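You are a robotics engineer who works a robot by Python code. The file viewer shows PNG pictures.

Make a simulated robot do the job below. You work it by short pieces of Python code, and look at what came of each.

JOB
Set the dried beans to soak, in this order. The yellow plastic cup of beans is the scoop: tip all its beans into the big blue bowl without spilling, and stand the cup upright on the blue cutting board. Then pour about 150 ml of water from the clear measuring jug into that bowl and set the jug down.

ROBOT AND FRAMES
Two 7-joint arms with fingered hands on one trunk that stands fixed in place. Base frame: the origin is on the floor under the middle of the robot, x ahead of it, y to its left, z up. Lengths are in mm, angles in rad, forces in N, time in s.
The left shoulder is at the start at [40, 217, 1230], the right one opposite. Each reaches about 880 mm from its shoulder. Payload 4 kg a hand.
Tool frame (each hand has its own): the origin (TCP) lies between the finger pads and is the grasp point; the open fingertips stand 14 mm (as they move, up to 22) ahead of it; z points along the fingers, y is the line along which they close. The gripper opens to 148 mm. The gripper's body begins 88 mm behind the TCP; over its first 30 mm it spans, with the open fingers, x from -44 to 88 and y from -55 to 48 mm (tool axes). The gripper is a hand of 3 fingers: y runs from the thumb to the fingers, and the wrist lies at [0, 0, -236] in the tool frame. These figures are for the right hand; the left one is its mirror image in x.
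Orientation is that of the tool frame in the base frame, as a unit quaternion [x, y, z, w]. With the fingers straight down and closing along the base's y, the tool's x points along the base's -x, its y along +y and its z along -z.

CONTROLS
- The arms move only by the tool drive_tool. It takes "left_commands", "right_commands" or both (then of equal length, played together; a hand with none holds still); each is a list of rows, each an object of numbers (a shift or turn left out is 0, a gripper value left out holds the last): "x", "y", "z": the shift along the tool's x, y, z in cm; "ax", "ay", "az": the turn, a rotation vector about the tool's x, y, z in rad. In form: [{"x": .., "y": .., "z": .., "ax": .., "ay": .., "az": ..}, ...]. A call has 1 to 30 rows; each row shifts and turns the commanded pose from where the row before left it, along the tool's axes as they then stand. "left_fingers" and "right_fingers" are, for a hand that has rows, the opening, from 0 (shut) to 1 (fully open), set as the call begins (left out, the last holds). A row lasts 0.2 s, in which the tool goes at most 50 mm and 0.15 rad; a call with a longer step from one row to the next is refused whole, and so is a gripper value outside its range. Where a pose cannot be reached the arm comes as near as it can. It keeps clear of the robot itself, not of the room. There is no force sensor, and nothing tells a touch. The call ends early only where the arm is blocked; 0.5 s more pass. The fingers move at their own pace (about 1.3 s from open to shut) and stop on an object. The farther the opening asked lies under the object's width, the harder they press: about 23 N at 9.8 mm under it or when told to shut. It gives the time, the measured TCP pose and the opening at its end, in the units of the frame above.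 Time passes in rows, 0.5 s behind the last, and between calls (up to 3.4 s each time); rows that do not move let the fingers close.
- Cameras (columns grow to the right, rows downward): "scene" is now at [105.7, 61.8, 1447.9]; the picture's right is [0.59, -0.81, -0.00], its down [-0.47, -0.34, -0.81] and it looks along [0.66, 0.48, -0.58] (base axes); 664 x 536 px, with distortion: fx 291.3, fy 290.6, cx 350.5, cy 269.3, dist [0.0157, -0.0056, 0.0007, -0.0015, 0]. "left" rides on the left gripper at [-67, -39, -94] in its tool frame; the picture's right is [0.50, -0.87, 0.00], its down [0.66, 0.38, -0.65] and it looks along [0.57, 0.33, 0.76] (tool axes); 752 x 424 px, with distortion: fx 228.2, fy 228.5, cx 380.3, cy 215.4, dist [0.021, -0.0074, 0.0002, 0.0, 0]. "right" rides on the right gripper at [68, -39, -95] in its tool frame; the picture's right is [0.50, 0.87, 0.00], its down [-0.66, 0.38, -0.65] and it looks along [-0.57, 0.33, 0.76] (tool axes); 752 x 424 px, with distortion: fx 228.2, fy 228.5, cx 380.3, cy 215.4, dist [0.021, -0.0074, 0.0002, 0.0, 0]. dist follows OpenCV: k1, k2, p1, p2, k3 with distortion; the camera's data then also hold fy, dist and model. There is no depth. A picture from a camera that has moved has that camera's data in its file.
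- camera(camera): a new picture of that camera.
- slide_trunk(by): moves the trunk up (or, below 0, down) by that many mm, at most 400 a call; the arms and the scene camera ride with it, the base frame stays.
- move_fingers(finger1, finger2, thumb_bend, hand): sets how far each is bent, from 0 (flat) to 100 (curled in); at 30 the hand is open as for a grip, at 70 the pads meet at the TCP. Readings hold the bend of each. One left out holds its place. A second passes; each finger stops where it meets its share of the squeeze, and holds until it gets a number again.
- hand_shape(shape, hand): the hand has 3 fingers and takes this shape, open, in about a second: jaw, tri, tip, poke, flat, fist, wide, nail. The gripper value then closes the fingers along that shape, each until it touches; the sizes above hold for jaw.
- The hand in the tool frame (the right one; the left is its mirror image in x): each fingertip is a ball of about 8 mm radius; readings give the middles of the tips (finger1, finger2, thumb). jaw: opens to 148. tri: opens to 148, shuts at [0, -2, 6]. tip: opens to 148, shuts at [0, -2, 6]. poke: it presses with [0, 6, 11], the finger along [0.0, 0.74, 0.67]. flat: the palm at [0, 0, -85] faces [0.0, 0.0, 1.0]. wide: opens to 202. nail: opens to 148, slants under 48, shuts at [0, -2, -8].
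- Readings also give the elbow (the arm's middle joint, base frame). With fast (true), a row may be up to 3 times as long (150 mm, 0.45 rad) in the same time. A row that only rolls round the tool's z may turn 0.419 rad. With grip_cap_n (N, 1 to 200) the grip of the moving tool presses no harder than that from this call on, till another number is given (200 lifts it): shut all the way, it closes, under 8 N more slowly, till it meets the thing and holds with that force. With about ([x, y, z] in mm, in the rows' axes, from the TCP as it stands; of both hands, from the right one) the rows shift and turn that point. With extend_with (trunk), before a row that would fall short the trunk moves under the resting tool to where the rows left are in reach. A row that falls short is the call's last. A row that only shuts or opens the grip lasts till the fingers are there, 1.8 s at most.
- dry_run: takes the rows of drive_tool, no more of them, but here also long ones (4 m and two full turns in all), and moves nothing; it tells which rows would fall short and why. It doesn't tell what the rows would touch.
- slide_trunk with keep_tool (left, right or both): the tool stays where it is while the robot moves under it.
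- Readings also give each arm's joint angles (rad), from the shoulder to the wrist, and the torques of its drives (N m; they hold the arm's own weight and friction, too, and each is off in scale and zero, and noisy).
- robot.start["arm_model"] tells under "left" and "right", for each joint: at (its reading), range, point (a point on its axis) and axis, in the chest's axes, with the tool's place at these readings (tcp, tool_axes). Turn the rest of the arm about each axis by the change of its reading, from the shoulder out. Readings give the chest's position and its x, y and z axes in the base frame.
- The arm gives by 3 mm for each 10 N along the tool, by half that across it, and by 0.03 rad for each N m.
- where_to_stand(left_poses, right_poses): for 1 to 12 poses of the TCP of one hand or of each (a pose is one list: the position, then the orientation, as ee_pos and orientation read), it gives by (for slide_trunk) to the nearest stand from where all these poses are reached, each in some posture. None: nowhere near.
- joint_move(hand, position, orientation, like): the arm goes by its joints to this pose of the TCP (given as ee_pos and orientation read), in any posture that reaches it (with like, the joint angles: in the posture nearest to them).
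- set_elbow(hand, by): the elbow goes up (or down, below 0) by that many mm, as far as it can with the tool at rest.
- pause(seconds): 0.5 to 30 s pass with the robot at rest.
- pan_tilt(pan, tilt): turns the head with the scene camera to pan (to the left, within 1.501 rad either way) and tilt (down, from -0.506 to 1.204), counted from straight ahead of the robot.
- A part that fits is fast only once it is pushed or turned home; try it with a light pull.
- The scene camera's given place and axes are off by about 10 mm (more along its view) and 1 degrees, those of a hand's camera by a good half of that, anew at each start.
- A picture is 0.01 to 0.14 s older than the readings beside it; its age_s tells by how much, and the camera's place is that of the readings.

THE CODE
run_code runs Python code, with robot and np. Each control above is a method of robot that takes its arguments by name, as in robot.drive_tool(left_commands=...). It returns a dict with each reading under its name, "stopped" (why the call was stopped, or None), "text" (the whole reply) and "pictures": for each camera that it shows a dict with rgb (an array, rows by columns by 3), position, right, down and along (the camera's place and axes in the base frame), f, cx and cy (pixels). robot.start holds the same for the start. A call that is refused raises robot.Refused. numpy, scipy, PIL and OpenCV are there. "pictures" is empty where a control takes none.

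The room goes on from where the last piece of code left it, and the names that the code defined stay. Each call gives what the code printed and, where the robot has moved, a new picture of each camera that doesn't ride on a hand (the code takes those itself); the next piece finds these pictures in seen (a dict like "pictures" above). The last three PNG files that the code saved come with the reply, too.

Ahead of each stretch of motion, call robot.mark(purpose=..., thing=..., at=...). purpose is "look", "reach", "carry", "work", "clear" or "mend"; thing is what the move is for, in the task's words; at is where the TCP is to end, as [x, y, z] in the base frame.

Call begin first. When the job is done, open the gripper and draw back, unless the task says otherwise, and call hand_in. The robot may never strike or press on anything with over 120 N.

Request:
begin()

```text
The code runs in /workdir/runs/start0.
time_s: 0.0
left_ee_pos: [376.4, 432.0, 1265.5]
left_orientation: [-0.001, 1.0, 0.0, 0.0]
left_opening: 147.7
left_shape: jaw
left_bend: [30.0, 30.0, 30.0]
left_fingertips: [[-71.1, 40.8, 5.8], [71.8, 41.5, 5.7], [0.2, -82.6, 5.8]]
left_joint angles: [-0.113, 2.311, 0.281, 1.672, -1.463, 1.944, -1.939]
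left_joint torques: [11.58, 10.57, 4.07, -5.39, -0.14, 0.18, -0.05]
left_elbow: [98.0, 480.0, 1474.1]
right_ee_pos: [311.6, 23.5, 1303.9]
right_orientation: [-0.001, 1.0, -0.001, -0.001]
right_opening: 147.7
right_shape: jaw
right_bend: [30.0, 30.0, 30.0]
right_fingertips: [[71.1, 41.4, 6.1], [-70.9, 40.5, 6.3], [0.3, -82.2, 5.7]]
right_joint angles: [2.192, 0.147, -1.251, 1.696, -1.738, 2.32, 2.464]
right_joint torques: [14.58, 2.32, 5.1, -2.7, 0.17, 0.02, -0.03]
right_elbow: [329.7, -240.7, 1450.4]
trunk travel left (down, up): [-400.0, 106.0]
chest position: [3.0, 1.8, 1228.7]
chest axes: [[1.0, 0.0002, -0.0034], [-0.0002, 1.0, -0.0018], [0.0034, 0.0018, 1.0]]
head pan, tilt: [0.634, 0.616]
at 0 s; pictures: scene
```

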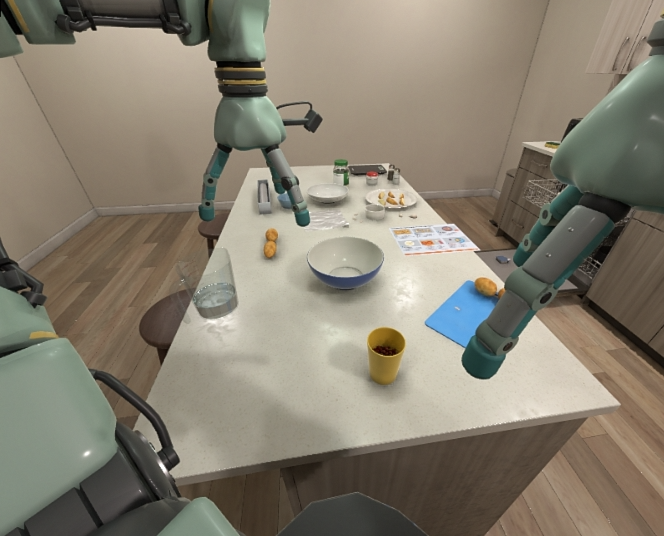

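```python
import numpy as np, cv2
from PIL import Image
print({k:(v if k not in('pictures',) else list(v.keys())) for k,v in robot.start.items()})
P0={}
for c in ['scene','left','right']:
    r=robot.camera(camera=c)
    p=r['pictures'][c]
    P0[c]=p
    print(c,{k:v for k,v in p.items() if k!='rgb'})
    im=Image.fromarray(p['rgb'])
    im=im.resize((im.width*2,im.height*2),Image.LANCZOS)
    im.save(f'p0_{c}.png')
```

```text
{'stopped': None, 'text': 'time_s: 0.0\nleft_ee_pos: [376.4, 432.0, 1265.5]\nleft_orientation: [-0.001, 1.0, 0.0, 0.0]\nleft_opening: 147.7\nleft_shape: jaw\nleft_bend: [30.0, 30.0, 30.0]\nleft_fingertips: [[-71.1, 40.8, 5.8], [71.8, 41.5, 5.7], [0.2, -82.6, 5.8]]\nleft_joint angles: [-0.113, 2.311, 0.281, 1.672, -1.463, 1.944, -1.939]\nleft_joint torques: [11.58, 10.57, 4.07, -5.39, -0.14, 0.18, -0.05]\nleft_elbow: [98.0, 480.0, 1474.1]\nright_ee_pos: [311.6, 23.5, 1303.9]\nright_orientation: [-0.001, 1.0, -0.001, -0.001]\nright_opening: 147.7\nright_shape: jaw\nright_bend: [30.0, 30.0, 30.0]\nright_fingertips: [[71.1, 41.4, 6.1], [-70.9, 40.5, 6.3], [0.3, -82.2, 5.7]]\nright_joint angles: [2.192, 0.147, -1.251, 1.696, -1.738, 2.32, 2.464]\nright_joint torques: [14.58, 2.32, 5.1, -2.7, 0.17, 0.02, -0.03]\nright_elbow: [329.7, -240.7, 1450.4]\ntrunk travel left (down, up): [-400.0, 106.0]\nchest position: [3.0, 1.8, 1228.7]\nchest axes: [[1.0, 0.0002, -0.0034], [-0.0002, 1.0, -0.0018], [0.0034, 0.0018, 1.0]]\nhead pan, tilt: [0.634, 0.616]', 'time_s': 0.0, 'left_ee_pos': [376.4, 432.0, 1265.5], 'left_orientation': [-0.001, 1.0, 0.0, 0.0], 'left_opening': 147.7, 'left_shape': 'jaw', 'left_bend': [30.0, 30.0, 30.0], 'left_fingertips': [[-71.1, 40.8, 5.8], [71.8, 41.5, 5.7], [0.2, -82.6, 5.8]], 'left_joint angles': [-0.113, 2.311, 0.281, 1.672, -1.463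, 1.944, -1.939], 'left_joint torques': [11.58, 10.57, 4.07, -5.39, -0.14, 0.18, -0.05], 'left_elbow': [98.0, 480.0, 1474.1], 'right_ee_pos': [311.6, 23.5, 1303.9], 'right_orientation': [-0.001, 1.0, -0.001, -0.001], 'right_opening': 147.7, 'right_shape': 'jaw', 'right_bend': [30.0, 30.0, 30.0], 'right_fingertips': [[71.1, 41.4, 6.1], [-70.9, 40.5, 6.3], [0.3, -82.2, 5.7]], 'right_joint angles': [2.192, 0.147, -1.251, 1.696, -1.738, 2.32, 2.464], 'right_joint torques': [14.58, 2.32, 5.1, -2.7, 0.17, 0.02, -0.03], 'right_elbow': [329.7, -240.7, 1450.4], 'trunk travel left (down, up)': [-400.0, 106.0], 'chest position': [3.0, 1.8, 1228.7], 'chest axes': [[1.0, 0.0002, -0.0034], [-0.0002, 1.0, -0.0018], [0.0034, 0.0018, 1.0]], 'head pan, tilt': [0.634, 0.616], 'pictures': ['scene', 'right', 'left'], 'arm_model': {'left': {'at': [-0.1138, 2.31047, 0.28065, 1.67185, -1.46259, 1.94395, -1.93889], 'range': [[-1.15192, 2.96706], [-0.40143, 2.56563], [-2.56563, 2.56563], [0.03491, 2.51327], [-2.86234, 2.86234], [-2.86234, 2.86234], [-3.00197, 3.00197]], 'point': [[35.8, 144.2, 1.2], [35.8, 214.4, 1.3], [44.0, 295.2, 74.9], [92.3, 478.1, 249.4], [183.3, 476.5, 272.4], [365.6, 427.3, 277.8], [366.0, 427.4, 222.8]], 'axis': [[0.0, -1.0, -0.0018], [0.9939, 0.0002, -0.1101], [-0.0742, -0.7375, -0.6713], [0.197, 0.649, -0.7348], [-0.9651, 0.2603, -0.0289], [-0.3158, 0.8062, 0.5002], [-0.0066, -0.0027, 1.0]], 'slides': [False, False, False, False, False, False, False], 'tcp': [367.2, 427.9, 42.1], 'tool_axes': [[-1.0, -0.0011, -0.0066], [-0.0011, 1.0, 0.0027], [0.0066, 0.0027, -1.0]]}, 'right': {'at': [2.19283, 0.14678, -1.2514, 1.69646, -1.73782, 2.31989, 2.46493], 'range': [[-1.15192, 2.96706], [-0.40143, 2.56563], [-2.56563, 2.56563], [0.03491, 2.51327], [-2.86234, 2.86234], [-2.86234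, 2.86234], [-3.00197, 3.00197]], 'point': [[35.8, -148.6, 0.7], [35.9, -218.8, 0.6], [123.7, -234.9, 64.0], [326.6, -244.3, 222.1], [335.0, -160.7, 264.0], [302.7, 18.6, 313.5], [303.0, 18.8, 258.5]], 'axis': [[0.0, -1.0, -0.0018], [0.5854, 0.0014, -0.8107], [0.802, -0.1472, 0.5789], [-0.5931, -0.3119, 0.7423], [-0.1713, 0.9497, 0.2622], [-0.672, 0.5442, -0.5023], [0.0054, 0.0028, -1.0]], 'slides': [False, False, False, False, False, False, False], 'tcp': [304.0, 19.3, 77.8], 'tool_axes': [[-1.0, 0.0007, -0.0054], [0.0007, 1.0, 0.0028], [0.0054, 0.0028, -1.0]]}}}
scene {'position': array([ 105.7,   61.8, 1447.9]), 'right': array([ 5.915e-01, -8.063e-01, -6.000e-04]), 'down': array([-0.4685, -0.3431, -0.8141]), 'along': array([ 0.6563,  0.4818, -0.5807]), 'f': 291.3, 'cx': 350.5, 'cy': 269.3, 'fy': 290.6, 'dist': array([ 0.0157, -0.0056,  0.0007, -0.0015,  0.    ]), 'model': 'radial', 'age_s': 0.022}
left {'position': array([ 441.8,  393.6, 1361.5]), 'right': array([-0.4979, -0.8673,  0.0024]), 'down': array([-0.6557,  0.3782,  0.6536]), 'along': array([-0.5676,  0.3238, -0.7569]), 'f': 228.2, 'cx': 380.3, 'cy': 215.4, 'fy': 228.5, 'dist': array([ 0.021 , -0.0074,  0.0002,  0.    ,  0.    ]), 'model': 'radial', 'age_s': 0.026}
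right {'position': array([ 245.1,  -13.9, 1398.7]), 'right': array([-4.996e-01,  8.663e-01,  2.000e-04]), 'down': array([0.6565, 0.3785, 0.6526]), 'along': array([ 0.5652,  0.3261, -0.7578]), 'f': 228.2, 'cx': 380.3, 'cy': 215.4, 'fy': 228.5, 'dist': array([ 0.021 , -0.0074,  0.0002,  0.    ,  0.    ]), 'model': 'radial', 'age_s': 0.021}
at 0 s; pictures: p0_scene.png, p0_left.png, p0_right.png
```

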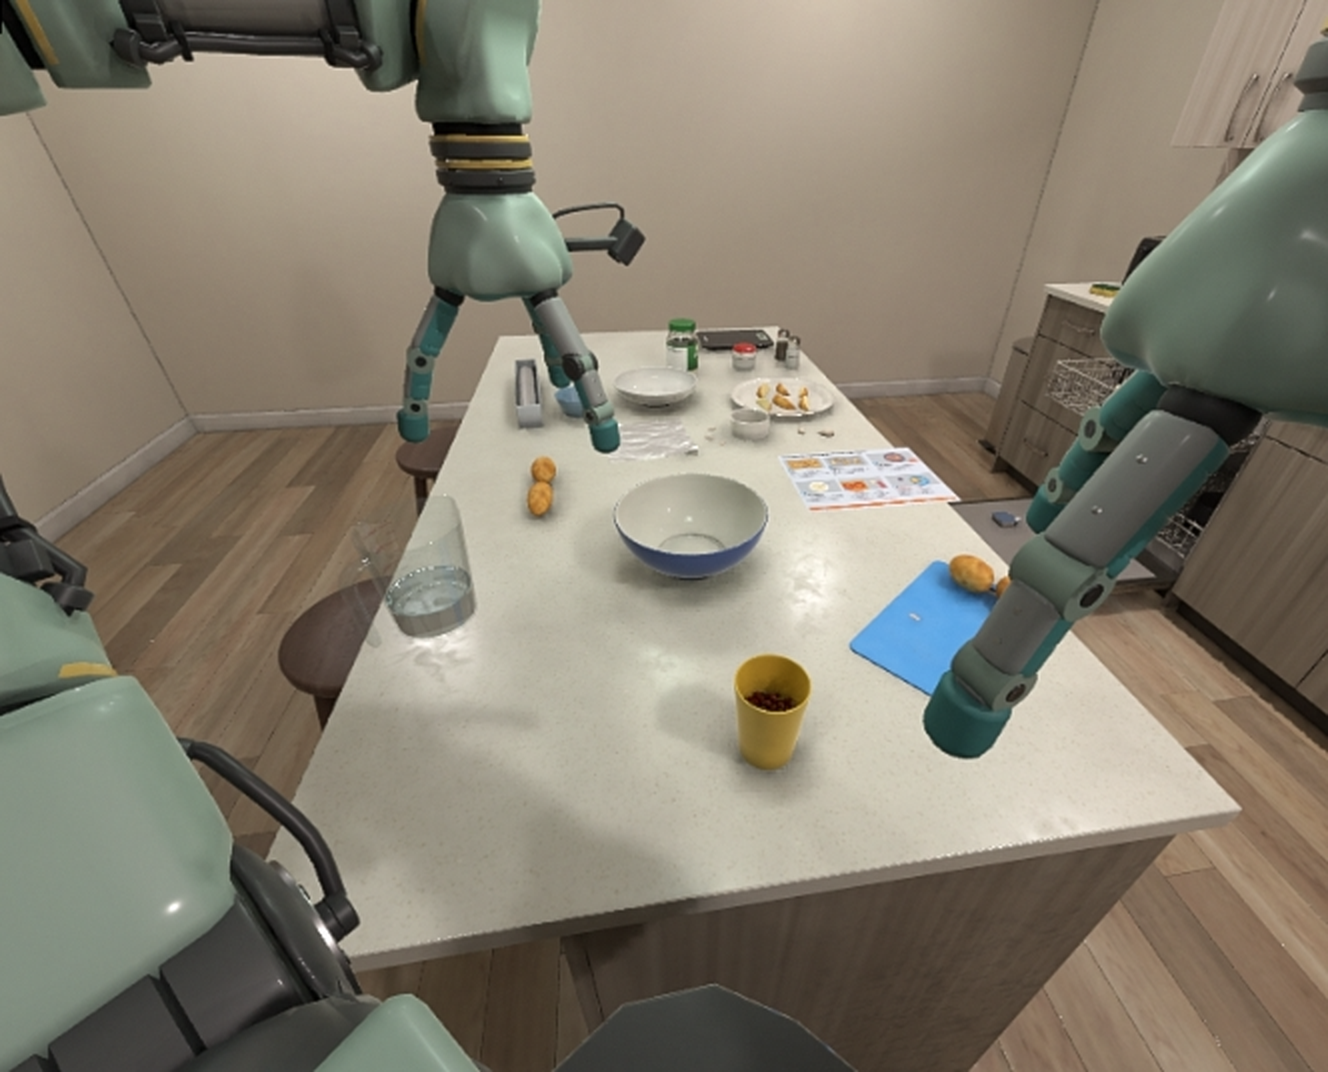

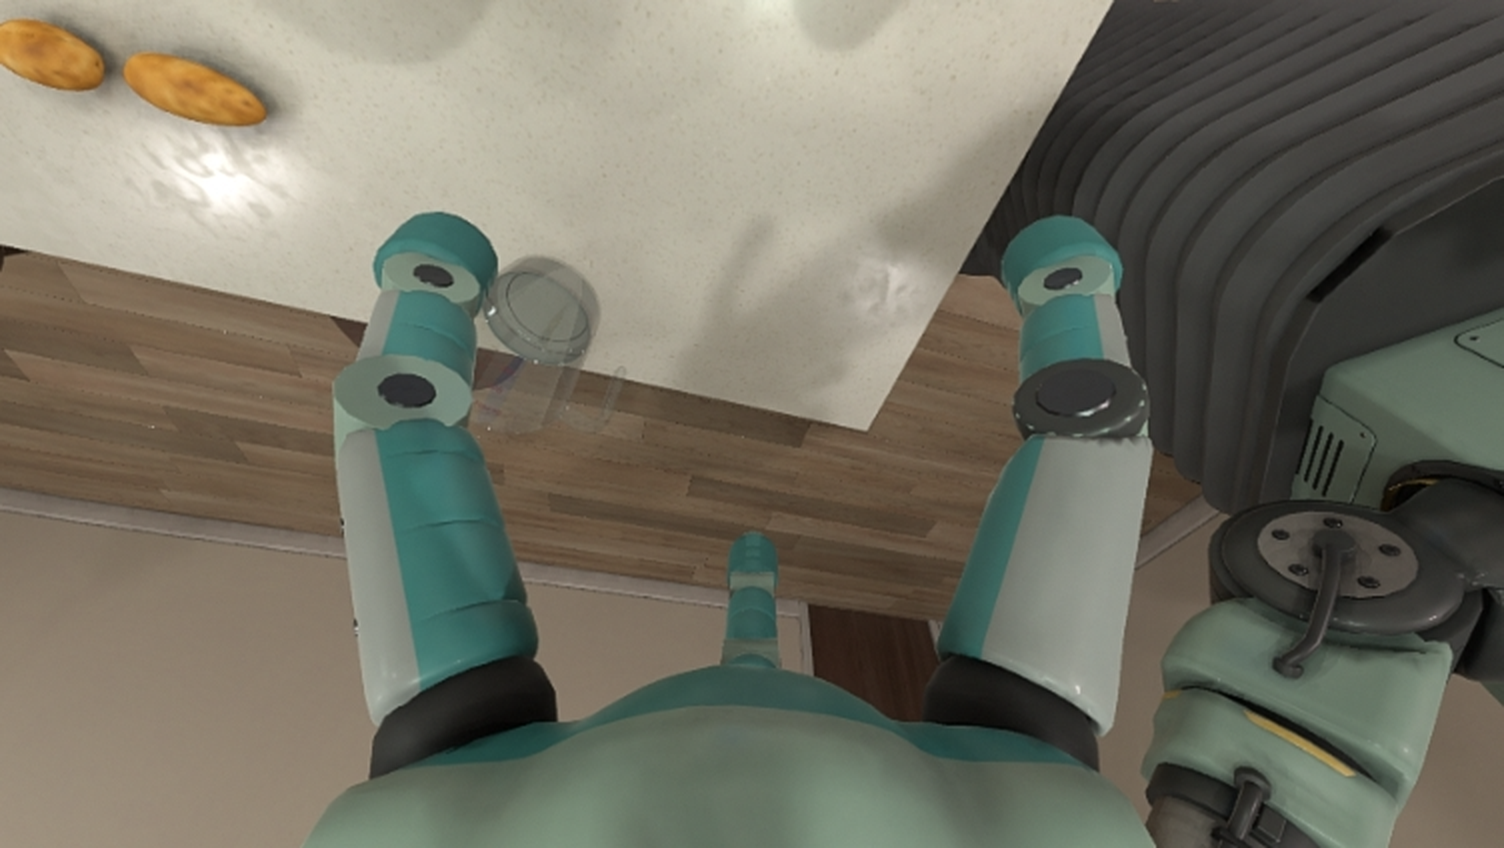

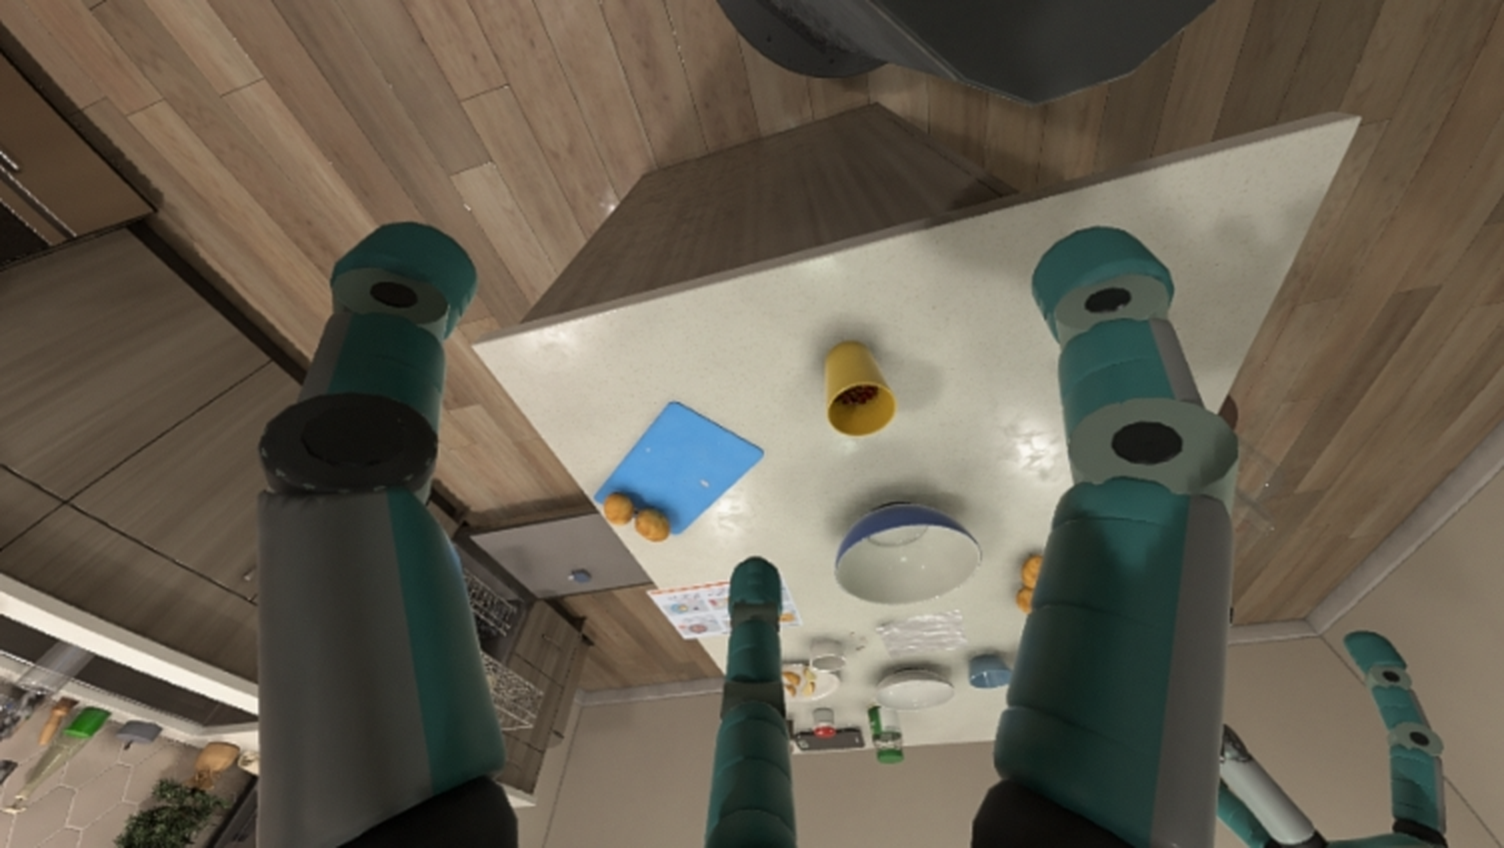

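```python
from scipy.spatial.transform import Rotation as Rot
from scipy.optimize import least_squares
from PIL import ImageDraw
def K(p): return np.array([[p['f'],0,p['cx']],[0,p.get('fy',p['f']),p['cy']],[0,0,1]])
def RC(p): return np.array([p['right'],p['down'],p['along']],float)
def ray(p,uv):
    n=cv2.undistortPoints(np.array([[uv]],float),K(p),np.array(p['dist'],float))[0,0]
    d=RC(p).T@np.array([n[0],n[1],1]); return np.array(p['position'],float),d/np.linalg.norm(d)
def onz(p,uv,z):
    o,d=ray(p,uv); return o+d*(z-o[2])/d[2]
def proj(p,X):
    X=np.atleast_2d(np.array(X,float))
    Xc=(X-np.array(p['position'],float))@RC(p).T
    uv,_=cv2.projectPoints(Xc.reshape(-1,1,3),np.zeros(3),np.zeros(3),K(p),np.array(p['dist'],float))
    return uv.reshape(-1,2)
def tri(obs):
    A=np.zeros((3,3));b=np.zeros(3);rs=[]
    for p,uv in obs:
        o,d=ray(p,uv);M=np.eye(3)-np.outer(d,d);A+=M;b+=M@o;rs.append((o,M))
    X=np.linalg.solve(A,b)
    return X,[round(float(np.linalg.norm(M@(X-o))),1) for o,M in rs]
def crop(p,box,s,name,pts=None,grid=10,enh=False):
    x0,y0,x1,y1=box
    a=p['rgb'][y0:y1,x0:x1]
    if enh:
        a=a.astype(float);lo,hi=np.percentile(a,[1,99.5]);a=np.clip((a-lo)/(hi-lo)*255,0,255).astype(np.uint8)
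    im=Image.fromarray(a).resize(((x1-x0)*s,(y1-y0)*s),Image.BICUBIC)
    d=ImageDraw.Draw(im)
    if grid:
        for x in range((x0//grid+1)*grid,x1,grid):
            X=(x-x0+.5)*s; d.line([X,0,X,8],fill=(255,0,0)); d.text((X+2,8),str(x),fill=(255,0,0))
        for y in range((y0//grid+1)*grid,y1,grid):
            Y=(y-y0+.5)*s; d.line([0,Y,8,Y],fill=(255,0,0)); d.text((10,Y-5),str(y),fill=(255,0,0))
    if pts is not None:
        for u,v in pts:
            X=(u-x0+.5)*s;Y=(v-y0+.5)*s
            d.ellipse([X-1.5,Y-1.5,X+1.5,Y+1.5],fill=(255,0,255))
    if name: im.save(name)
    return im
crop(P0['scene'],(155,230,265,340),9,'a.png')
crop(P0['left'],(220,115,330,230),9,'b.png',enh=True)
crop(P0['scene'],(295,225,525,395),6,'c.png')
```

```text
at 0 s; pictures: a.png, b.png, c.png
```

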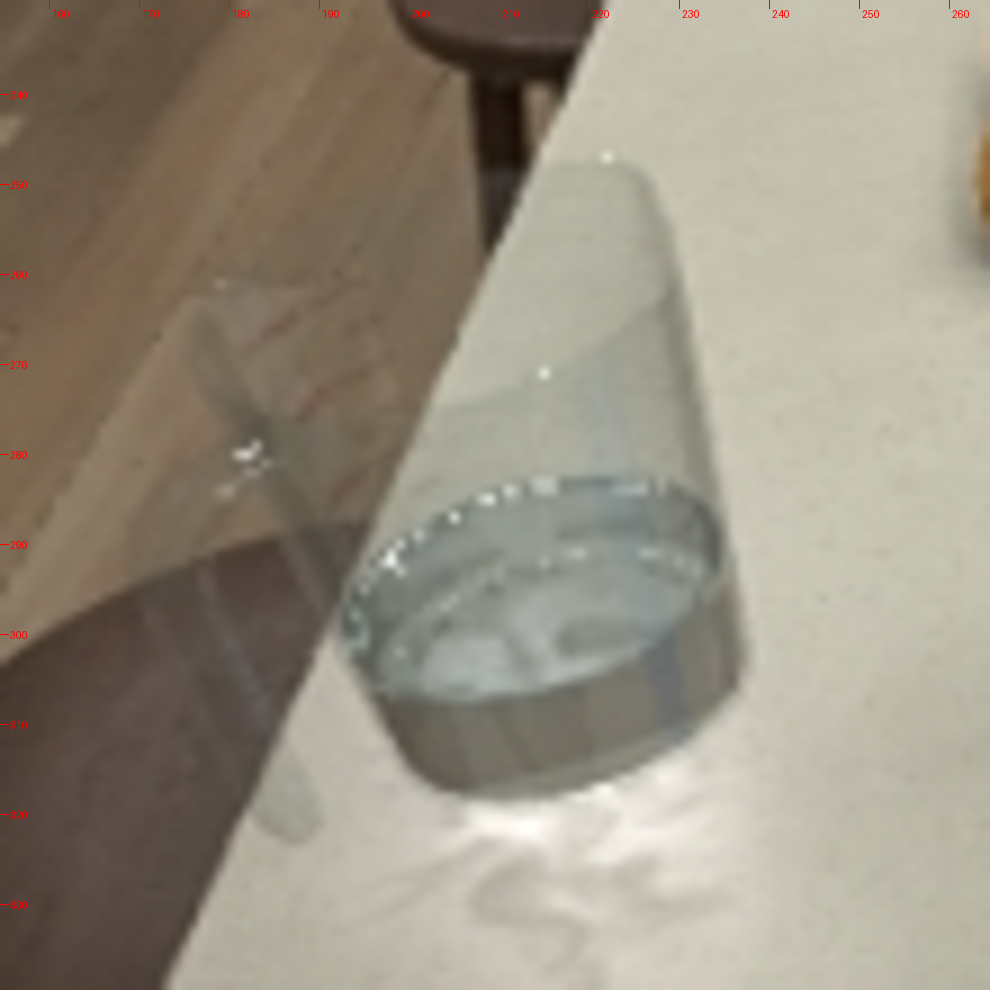

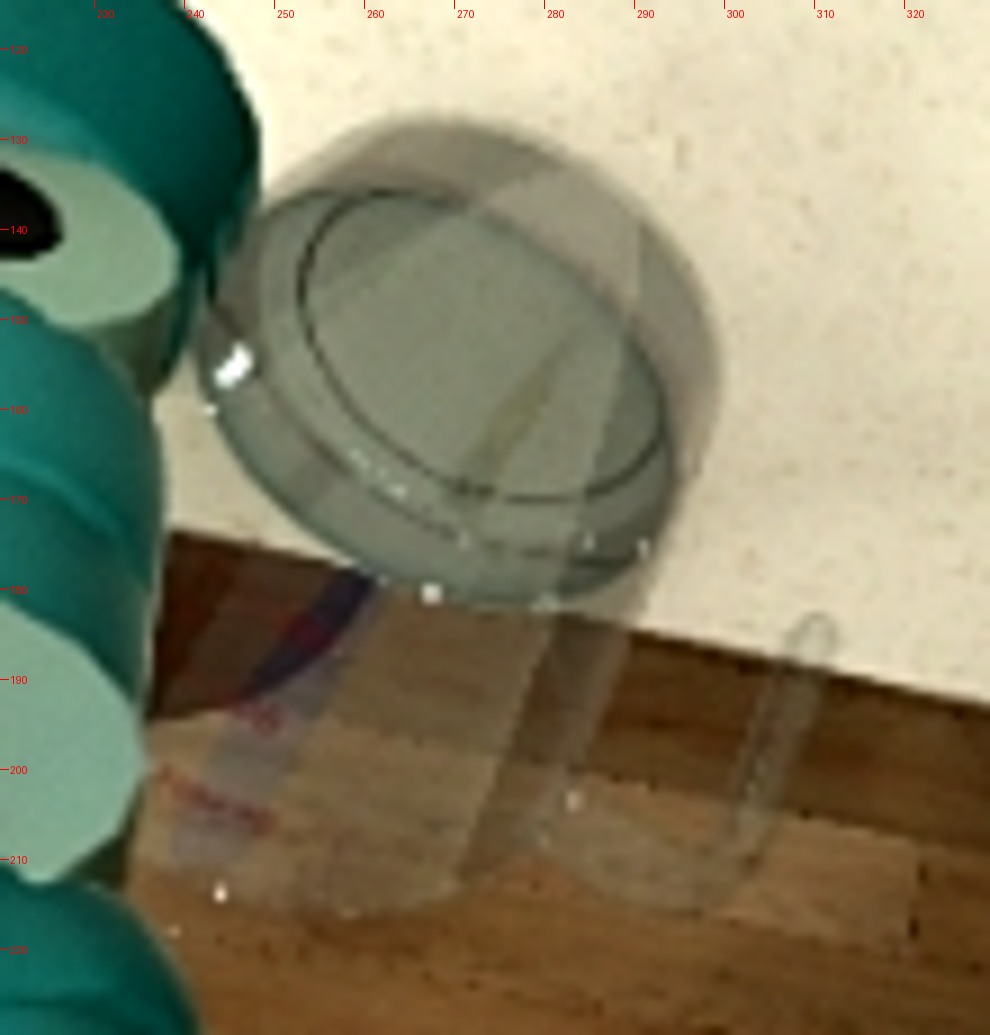

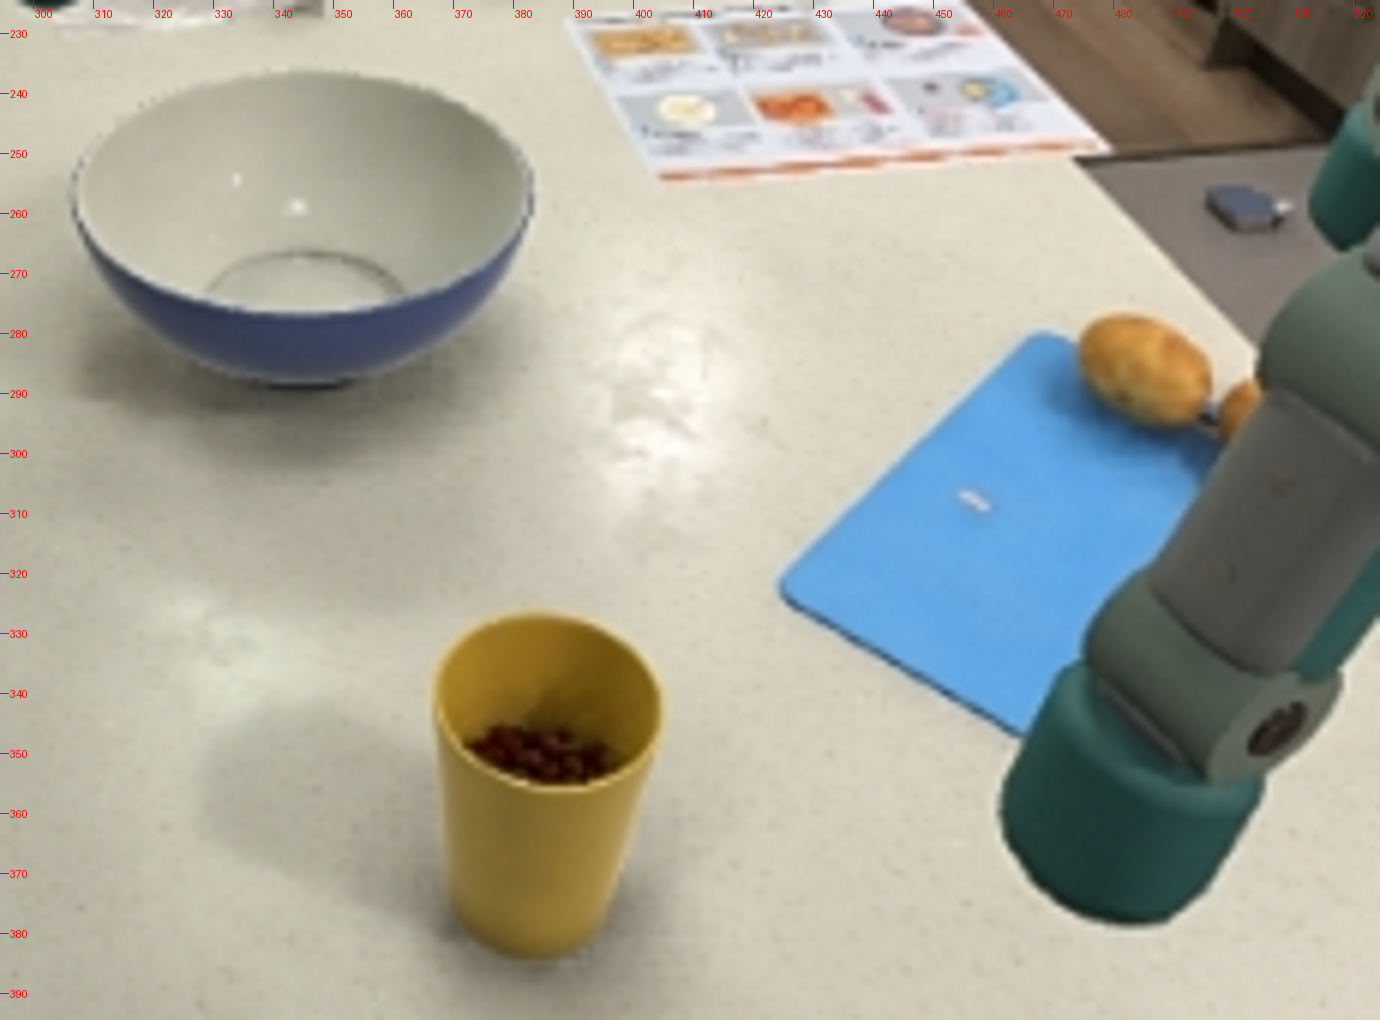

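```python
crop(P0['right'],(285,160,535,315),6,'a.png')
im=Image.new('RGB',(1500,1000))
im.paste(crop(P0['scene'],(590,380,640,430),10,None),(0,0))
im.paste(crop(P0['right'],(220,150,270,200),10,None),(500,0))
im.paste(crop(P0['right'],(650,40,700,90),10,None),(1000,0))
im.paste(crop(P0['left'],(410,185,460,235),10,None),(0,500))
im.paste(crop(P0['scene'],(245,220,295,270),10,None),(500,500))
im.paste(crop(P0['right'],(600,200,650,280),6,None,enh=True),(1000,500))
im.save('b.png')
crop(P0['left'],(0,0,160,80),8,'c.png')
```

```text
at 0 s; pictures: a.png, b.png, c.png
```

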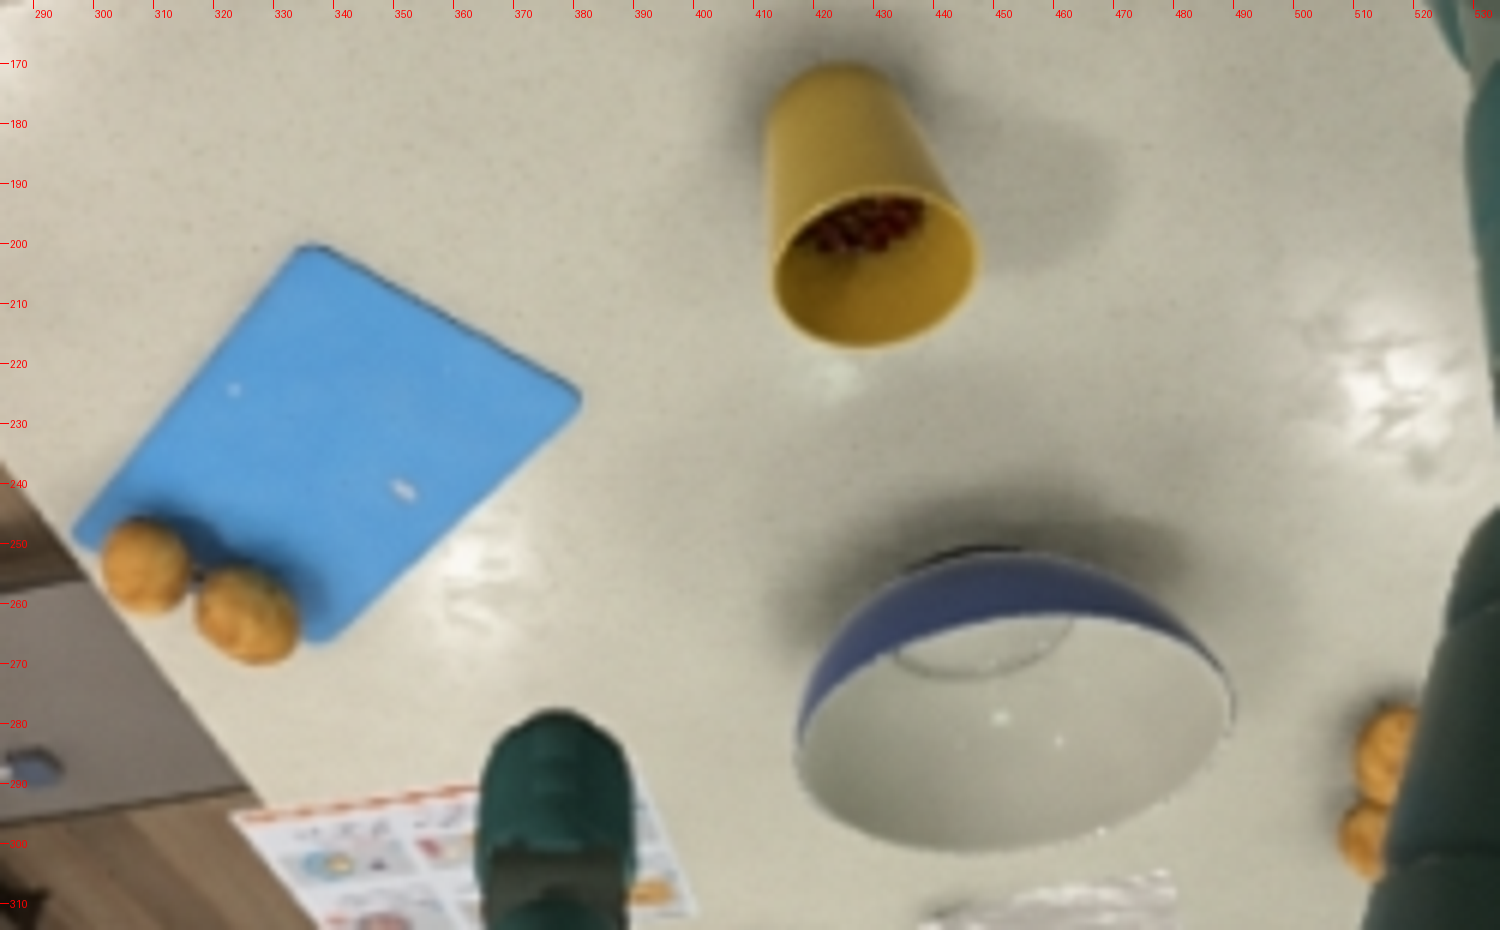

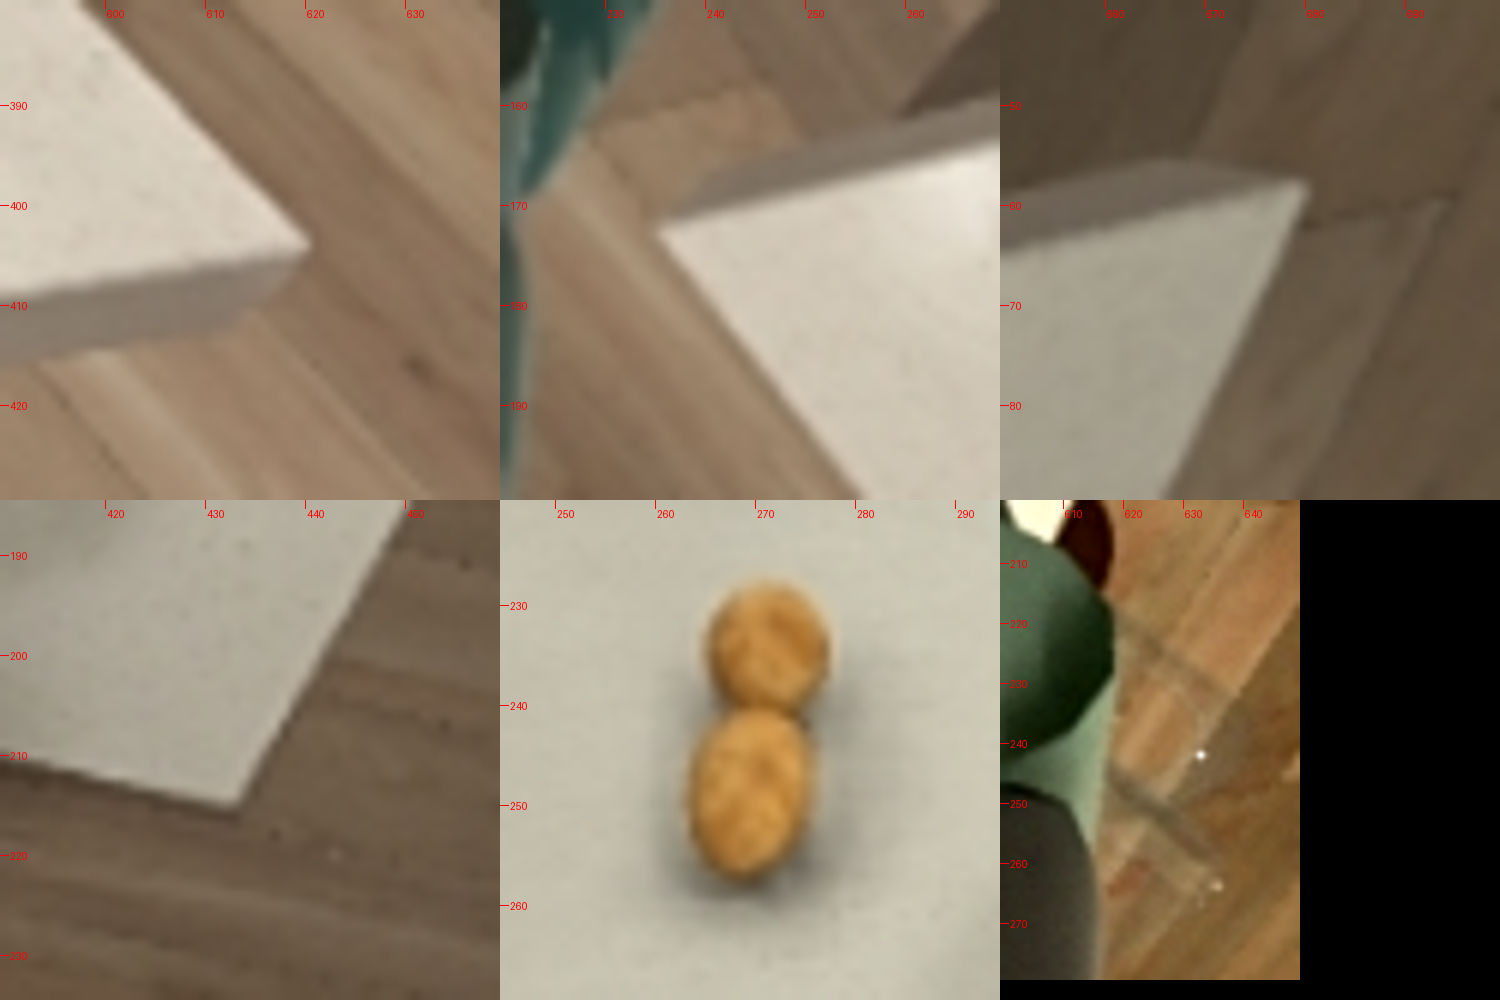

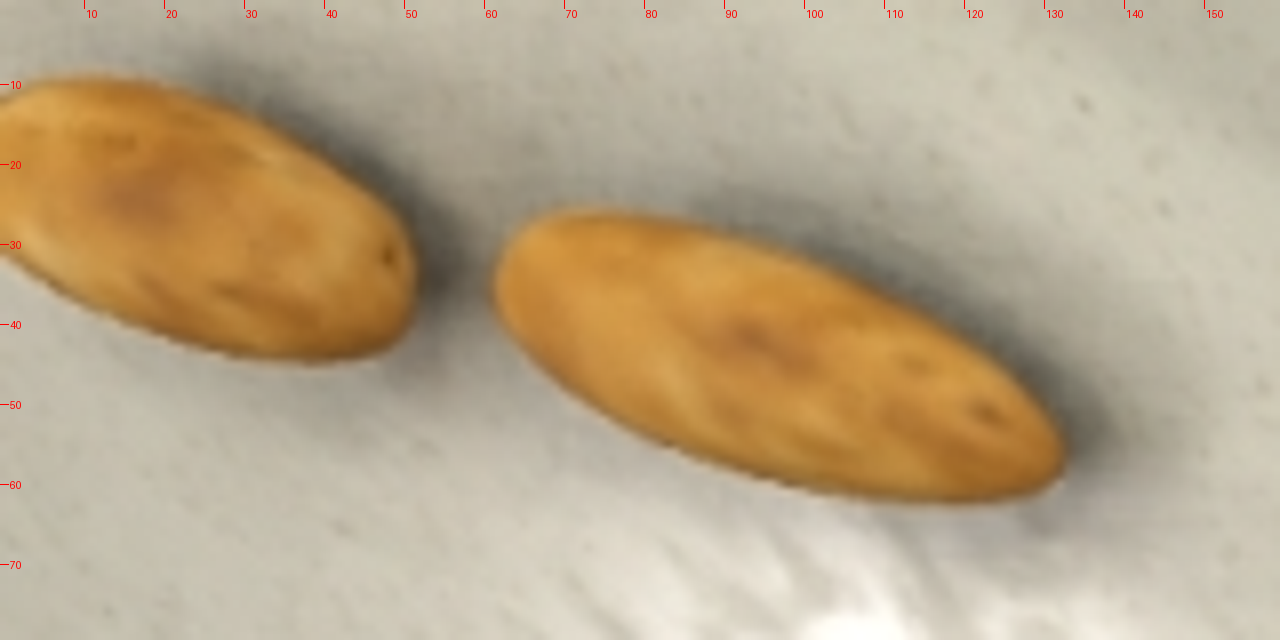

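```python
S,L,Rr=P0['scene'],P0['left'],P0['right']
pts={
'cornerR':[(S,(620.7,404.2)),(Rr,(235,172.3))],
'cornerL':[(L,(433.2,215.2)),(Rr,(680.5,57.5))],
'pot1':[(S,(269.5,248.5)),(L,(97,44))],
'pot2':[(S,(271.3,234.5)),(L,(23,27))],
'boardc':[(S,(424.5,322.5)),(Rr,(381.3,226))],
'speck':[(S,(456.8,308)),(Rr,(351.5,241))],
'cuprim':[(S,(385.8,341.5)),(Rr,(430.3,204))],
'bowlrim':[(S,(345,256.5)),(Rr,(453.8,281.5))],
'paper':[(S,(479.7,249.5)),(Rr,(322.5,295.3))],
'pot3':[(S,(485.2,286)),(Rr,(325.5,262))],
'jugwater':[(S,(213.5,295)),(L,(268,158.5))],
'handle_end':[(S,(186.5,320.5)),(L,(310,185.5))],
}
for k,o in pts.items():
    X,e=tri(o);print(k,X.round(1),e)
```

```text
cornerR [ 688.3 -185.2  883.7] [0.5, 0.5]
cornerL [ 31.  468.2 909.9] [3.0, 3.0]
pot1 [622.1 775.2 935.4] [2.4, 2.4]
pot2 [690.3 844.8 936.3] [1.7, 1.7]
boardc [654.8 225.7 894.1] [1.7, 1.7]
speck [767.7 178.7 886.5] [1.8, 1.8]
cuprim [ 455.4  233.2 1002.9] [1.8, 1.8]
bowlrim [667.3 493.6 991. ] [2.2, 2.2]
paper [1181.3  229.5  856. ] [2.5, 2.5]
pot3 [893.5 140.6 901.8] [1.5, 1.5]
jugwater [366.5 692.6 947.4] [4.1, 4.1]
handle_end [276.6 664.7 944.5] [3.5, 3.5]
at 0 s; pictures: none, as the robot has not moved
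```

```python
def ortho(p,z,xr,yr,res):
    xs=np.arange(xr[1],xr[0],-res);ys=np.arange(yr[1],yr[0],-res)
    X,Y=np.meshgrid(xs,ys,indexing='ij')
    W=np.stack([X.ravel(),Y.ravel(),np.full(X.size,z)],1)
    Xc=(W-np.array(p['position'],float))@RC(p).T
    x=Xc[:,0]/Xc[:,2];y=Xc[:,1]/Xc[:,2];r2=x*x+y*y
    k1,k2,p1,p2,k3=p['dist']
    f=1+k1*r2+k2*r2*r2
    xd=x*f+2*p1*x*y+p2*(r2+2*x*x);yd=y*f+p1*(r2+2*y*y)+2*p2*x*y
    u=p['f']*xd+p['cx'];v=p['fy']*yd+p['cy']
    bad=(Xc[:,2]<=0)|(r2>4.5);u[bad]=-10;v[bad]=-10
    return cv2.remap(p['rgb'],u.reshape(X.shape).astype(np.float32),v.reshape(X.shape).astype(np.float32),cv2.INTER_CUBIC),xs,ys
O={}
for c in P0:
    O[c],xs,ys=ortho(P0[c],0,(-800,3200),(-1600,3200),5)
    Image.fromarray(O[c]).save(f'o_{c}.png')
```

```text
at 0 s; pictures: o_scene.png, o_left.png, o_right.png
```

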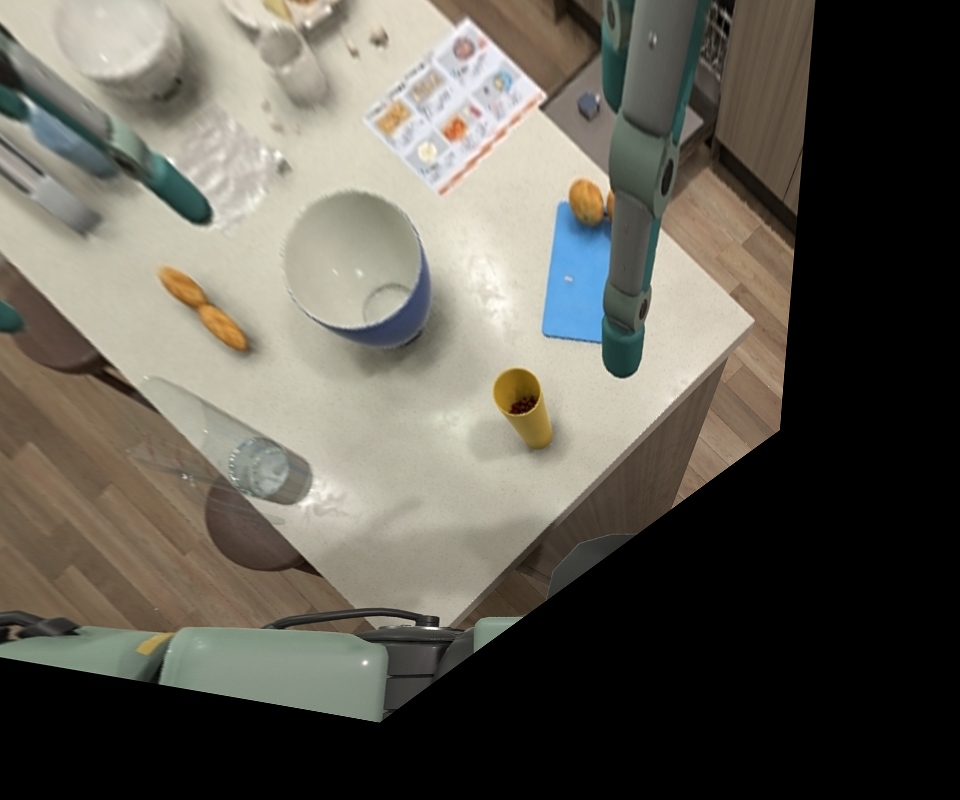

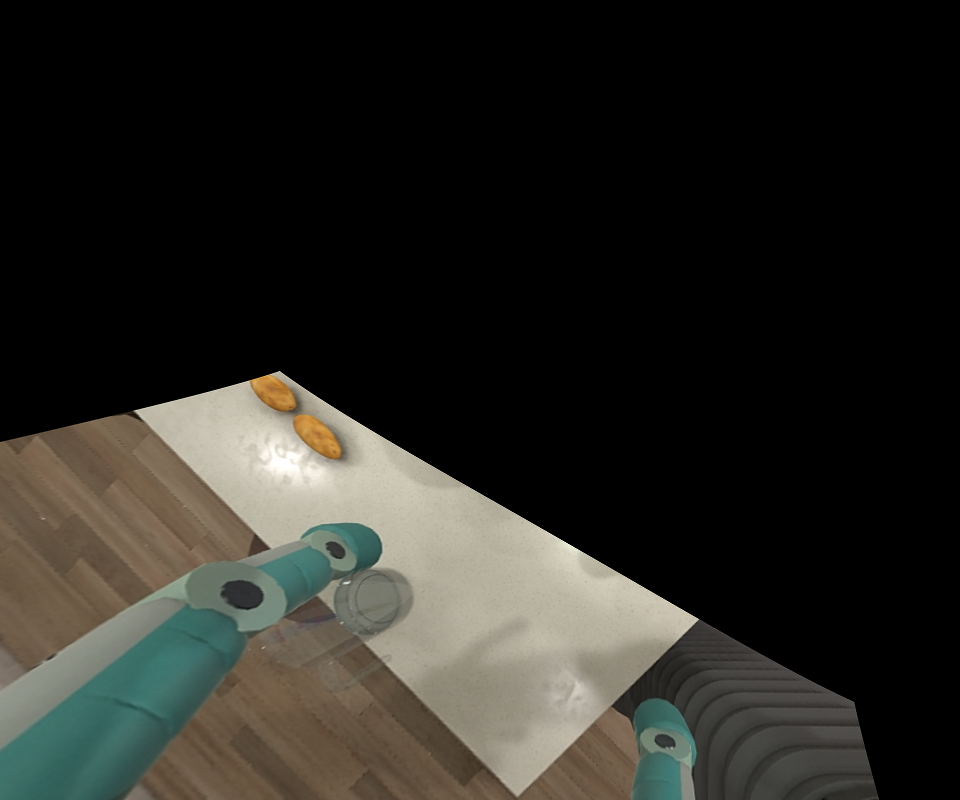

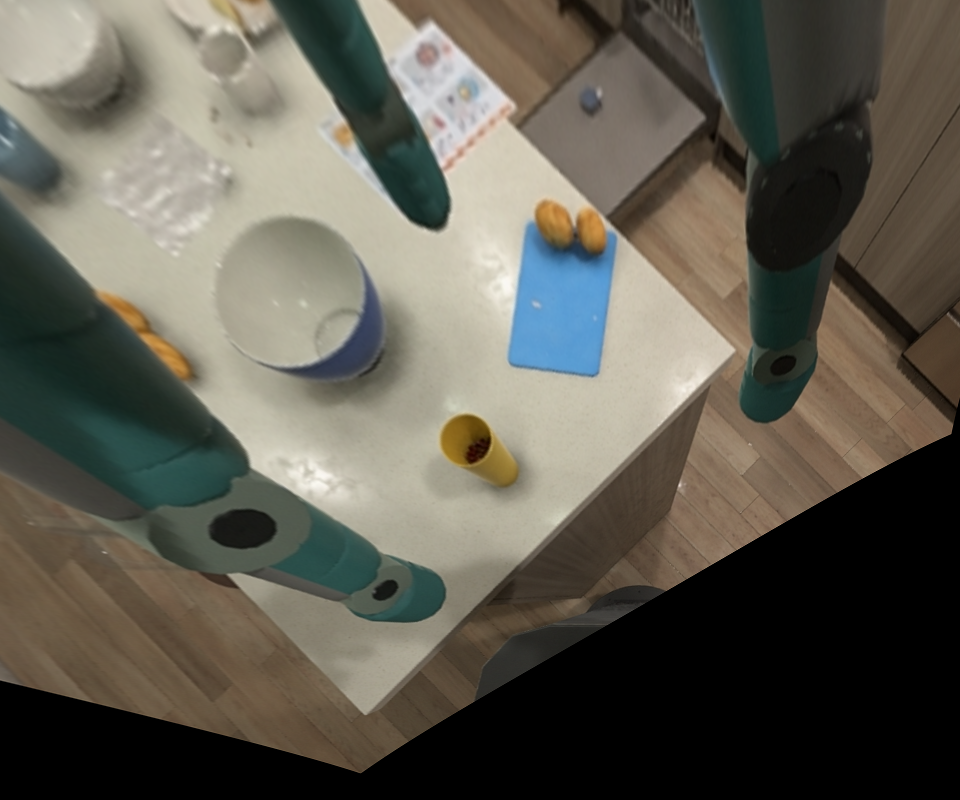

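```python
def floormask(o):
    hsv=cv2.cvtColor(o,cv2.COLOR_RGB2HSV)
    m=(hsv[...,0]>=8)&(hsv[...,0]<=20)&(hsv[...,1]>45)&(hsv[...,1]<130)&(hsv[...,2]>60)&(hsv[...,2]<190)
    return cv2.morphologyEx(m.astype(np.uint8),cv2.MORPH_CLOSE,np.ones((3,3)))
def hp(o):
    g=np.log(cv2.cvtColor(o,cv2.COLOR_RGB2GRAY).astype(np.float32)+5)
    return cv2.GaussianBlur(g,(0,0),1.2)-cv2.GaussianBlur(g,(0,0),10)
def matchO(a,b,w=24,sr=22,step=20,thr=0.75):
    ga,gb=hp(O[a]),hp(O[b]);ma,mb=floormask(O[a]),floormask(O[b]);out=[]
    for i in range(w+sr,ga.shape[0]-w-sr,step):
        for j in range(w+sr,ga.shape[1]-w-sr,step):
            if ma[i-w:i+w+1,j-w:j+w+1].mean()<0.98 or mb[i-w:i+w+1,j-w:j+w+1].mean()<0.85: continue
            r=cv2.matchTemplate(gb[i-w-sr:i+w+sr+1,j-w-sr:j+w+sr+1],ga[i-w:i+w+1,j-w:j+w+1],cv2.TM_CCOEFF_NORMED)
            y,x=np.unravel_index(r.argmax(),r.shape)
            if r.max()<thr or min(x,y)<1 or max(x,y)>2*sr-1: continue
            dy=0.5*(r[y-1,x]-r[y+1,x])/(r[y-1,x]-2*r[y,x]+r[y+1,x]);dx=0.5*(r[y,x-1]-r[y,x+1])/(r[y,x-1]-2*r[y,x]+r[y,x+1])
            out.append((i,j,y+dy-sr,x+dx-sr,r.max()))
    return out
FM={}
for a,b in [('scene','left'),('scene','right'),('right','left')]:
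    FM[a,b]=matchO(a,b,thr=0.7)
    print(a,b);print(np.round(FM[a,b],2))
```

```text
scene left
[[466.    46.     8.11  19.84   0.77]
 [466.    66.     6.07  17.91   0.81]
 [466.   106.    -4.61   6.27   0.81]
 [466.   126.    -4.61   5.53   0.75]
 [486.    46.    -4.67   8.67   0.95]
 [486.    66.    -6.07   7.13   0.97]
 [486.    86.    -5.91   6.89   0.98]
 [486.   106.    -5.71   6.41   0.96]
 [486.   126.    -5.39   6.27   0.96]
 [486.   146.    -5.33   5.39   0.71]
 [506.    46.    -6.27   8.37   0.93]
 [506.    66.    -5.96   7.95   0.97]
 [506.    86.    -6.4    7.4    0.97]
 [506.   106.    -5.74   6.71   0.97]
 [506.   126.    -5.76   6.16   0.97]
 [506.   146.    -5.28   6.34   0.96]
 [506.   166.    -5.28   5.33   0.79]
 [526.    46.    -5.96   8.69   0.93]
 [526.    66.    -6.43   8.45   0.97]
 [526.    86.    -6.17   8.16   0.97]
 [526.   106.    -5.77   7.77   0.96]
 [526.   126.    -5.72   6.69   0.97]
 [526.   146.    -6.     6.04   0.97]
 [526.   166.    -4.69   6.63   0.95]
 [546.    46.    -6.7    9.22   0.88]
 [546.    66.    -6.13   8.96   0.97]
 [546.    86.    -5.8    8.72   0.98]
 [546.   106.    -6.34   8.31   0.97]
 [546.   126.    -6.84   6.85   0.96]
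 [546.   146.    -5.48   7.45   0.96]
 [546.   166.    -6.08   6.16   0.96]
 [566.    46.    -7.13  10.29   0.96]
 [566.    66.    -6.32  10.02   0.97]
 [566.    86.    -6.41   9.33   0.98]
 [566.   106.    -6.93   7.97   0.98]
 [566.   126.    -8.38   6.42   0.95]
 [566.   146.   -17.    -2.97   0.89]
 [586.    66.    -6.78   9.82   0.88]
 [586.    86.    -7.14   9.16   0.95]
 [586.   106.   -17.73  -2.39   0.91]]
scene right
[[ 4.600e+01  5.460e+02 -7.760e+00  3.530e+00  8.800e-01]
 [ 2.060e+02  7.060e+02 -5.760e+00  1.650e+00  9.600e-01]
 [ 4.460e+02  6.860e+02  1.548e+01 -8.920e+00  8.400e-01]
 [ 5.460e+02  4.600e+01 -6.100e+00 -1.000e-02  7.200e-01]
 [ 5.660e+02  4.600e+01 -5.790e+00  2.000e-02  9.700e-01]
 [ 5.660e+02  6.600e+01 -5.470e+00  3.500e-01  9.600e-01]
 [ 5.660e+02  8.600e+01 -4.950e+00 -4.000e-02  9.200e-01]
 [ 5.660e+02  1.060e+02 -3.990e+00  9.200e-01  8.900e-01]
 [ 5.860e+02  4.600e+01 -5.760e+00 -4.000e-02  7.200e-01]
 [ 5.860e+02  6.600e+01 -5.560e+00 -3.400e-01  9.000e-01]
 [ 5.860e+02  8.600e+01 -5.400e+00  3.600e-01  9.600e-01]
 [ 5.860e+02  1.060e+02 -5.420e+00  4.100e-01  9.700e-01]
 [ 5.860e+02  1.260e+02 -5.340e+00  3.500e-01  9.400e-01]
 [ 6.060e+02  1.460e+02 -4.660e+00  6.300e-01  7.800e-01]]
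right left
[[ 5.460e+02  4.600e+01 -7.700e-01  9.980e+00  7.900e-01]
 [ 5.460e+02  6.600e+01 -6.000e-01  8.930e+00  7.700e-01]
 [ 5.660e+02  4.600e+01 -1.470e+00  1.041e+01  9.500e-01]
 [ 5.660e+02  6.600e+01 -9.700e-01  9.860e+00  9.600e-01]
 [ 5.660e+02  8.600e+01 -1.630e+00  8.850e+00  9.300e-01]
 [ 5.660e+02  1.060e+02 -2.080e+00  8.120e+00  9.000e-01]
 [ 5.860e+02  4.600e+01 -1.840e+00  1.005e+01  9.500e-01]
 [ 5.860e+02  6.600e+01 -1.310e+00  1.025e+01  9.600e-01]
 [ 5.860e+02  8.600e+01 -2.940e+00  8.070e+00  9.400e-01]
 [ 5.860e+02  1.060e+02 -1.339e+01 -2.680e+00  9.100e-01]
 [ 5.860e+02  1.260e+02 -1.700e+01 -7.000e+00  8.700e-01]
 [ 6.060e+02  4.600e+01 -2.600e+00  9.510e+00  8.500e-01]
 [ 6.060e+02  6.600e+01 -1.128e+01  1.290e+00  8.500e-01]
 [ 6.060e+02  8.600e+01 -1.743e+01 -5.570e+00  8.600e-01]
 [ 6.860e+02  2.660e+02 -3.650e+00  5.980e+00  7.700e-01]]
at 0 s; pictures: none, as the robot has not moved
```

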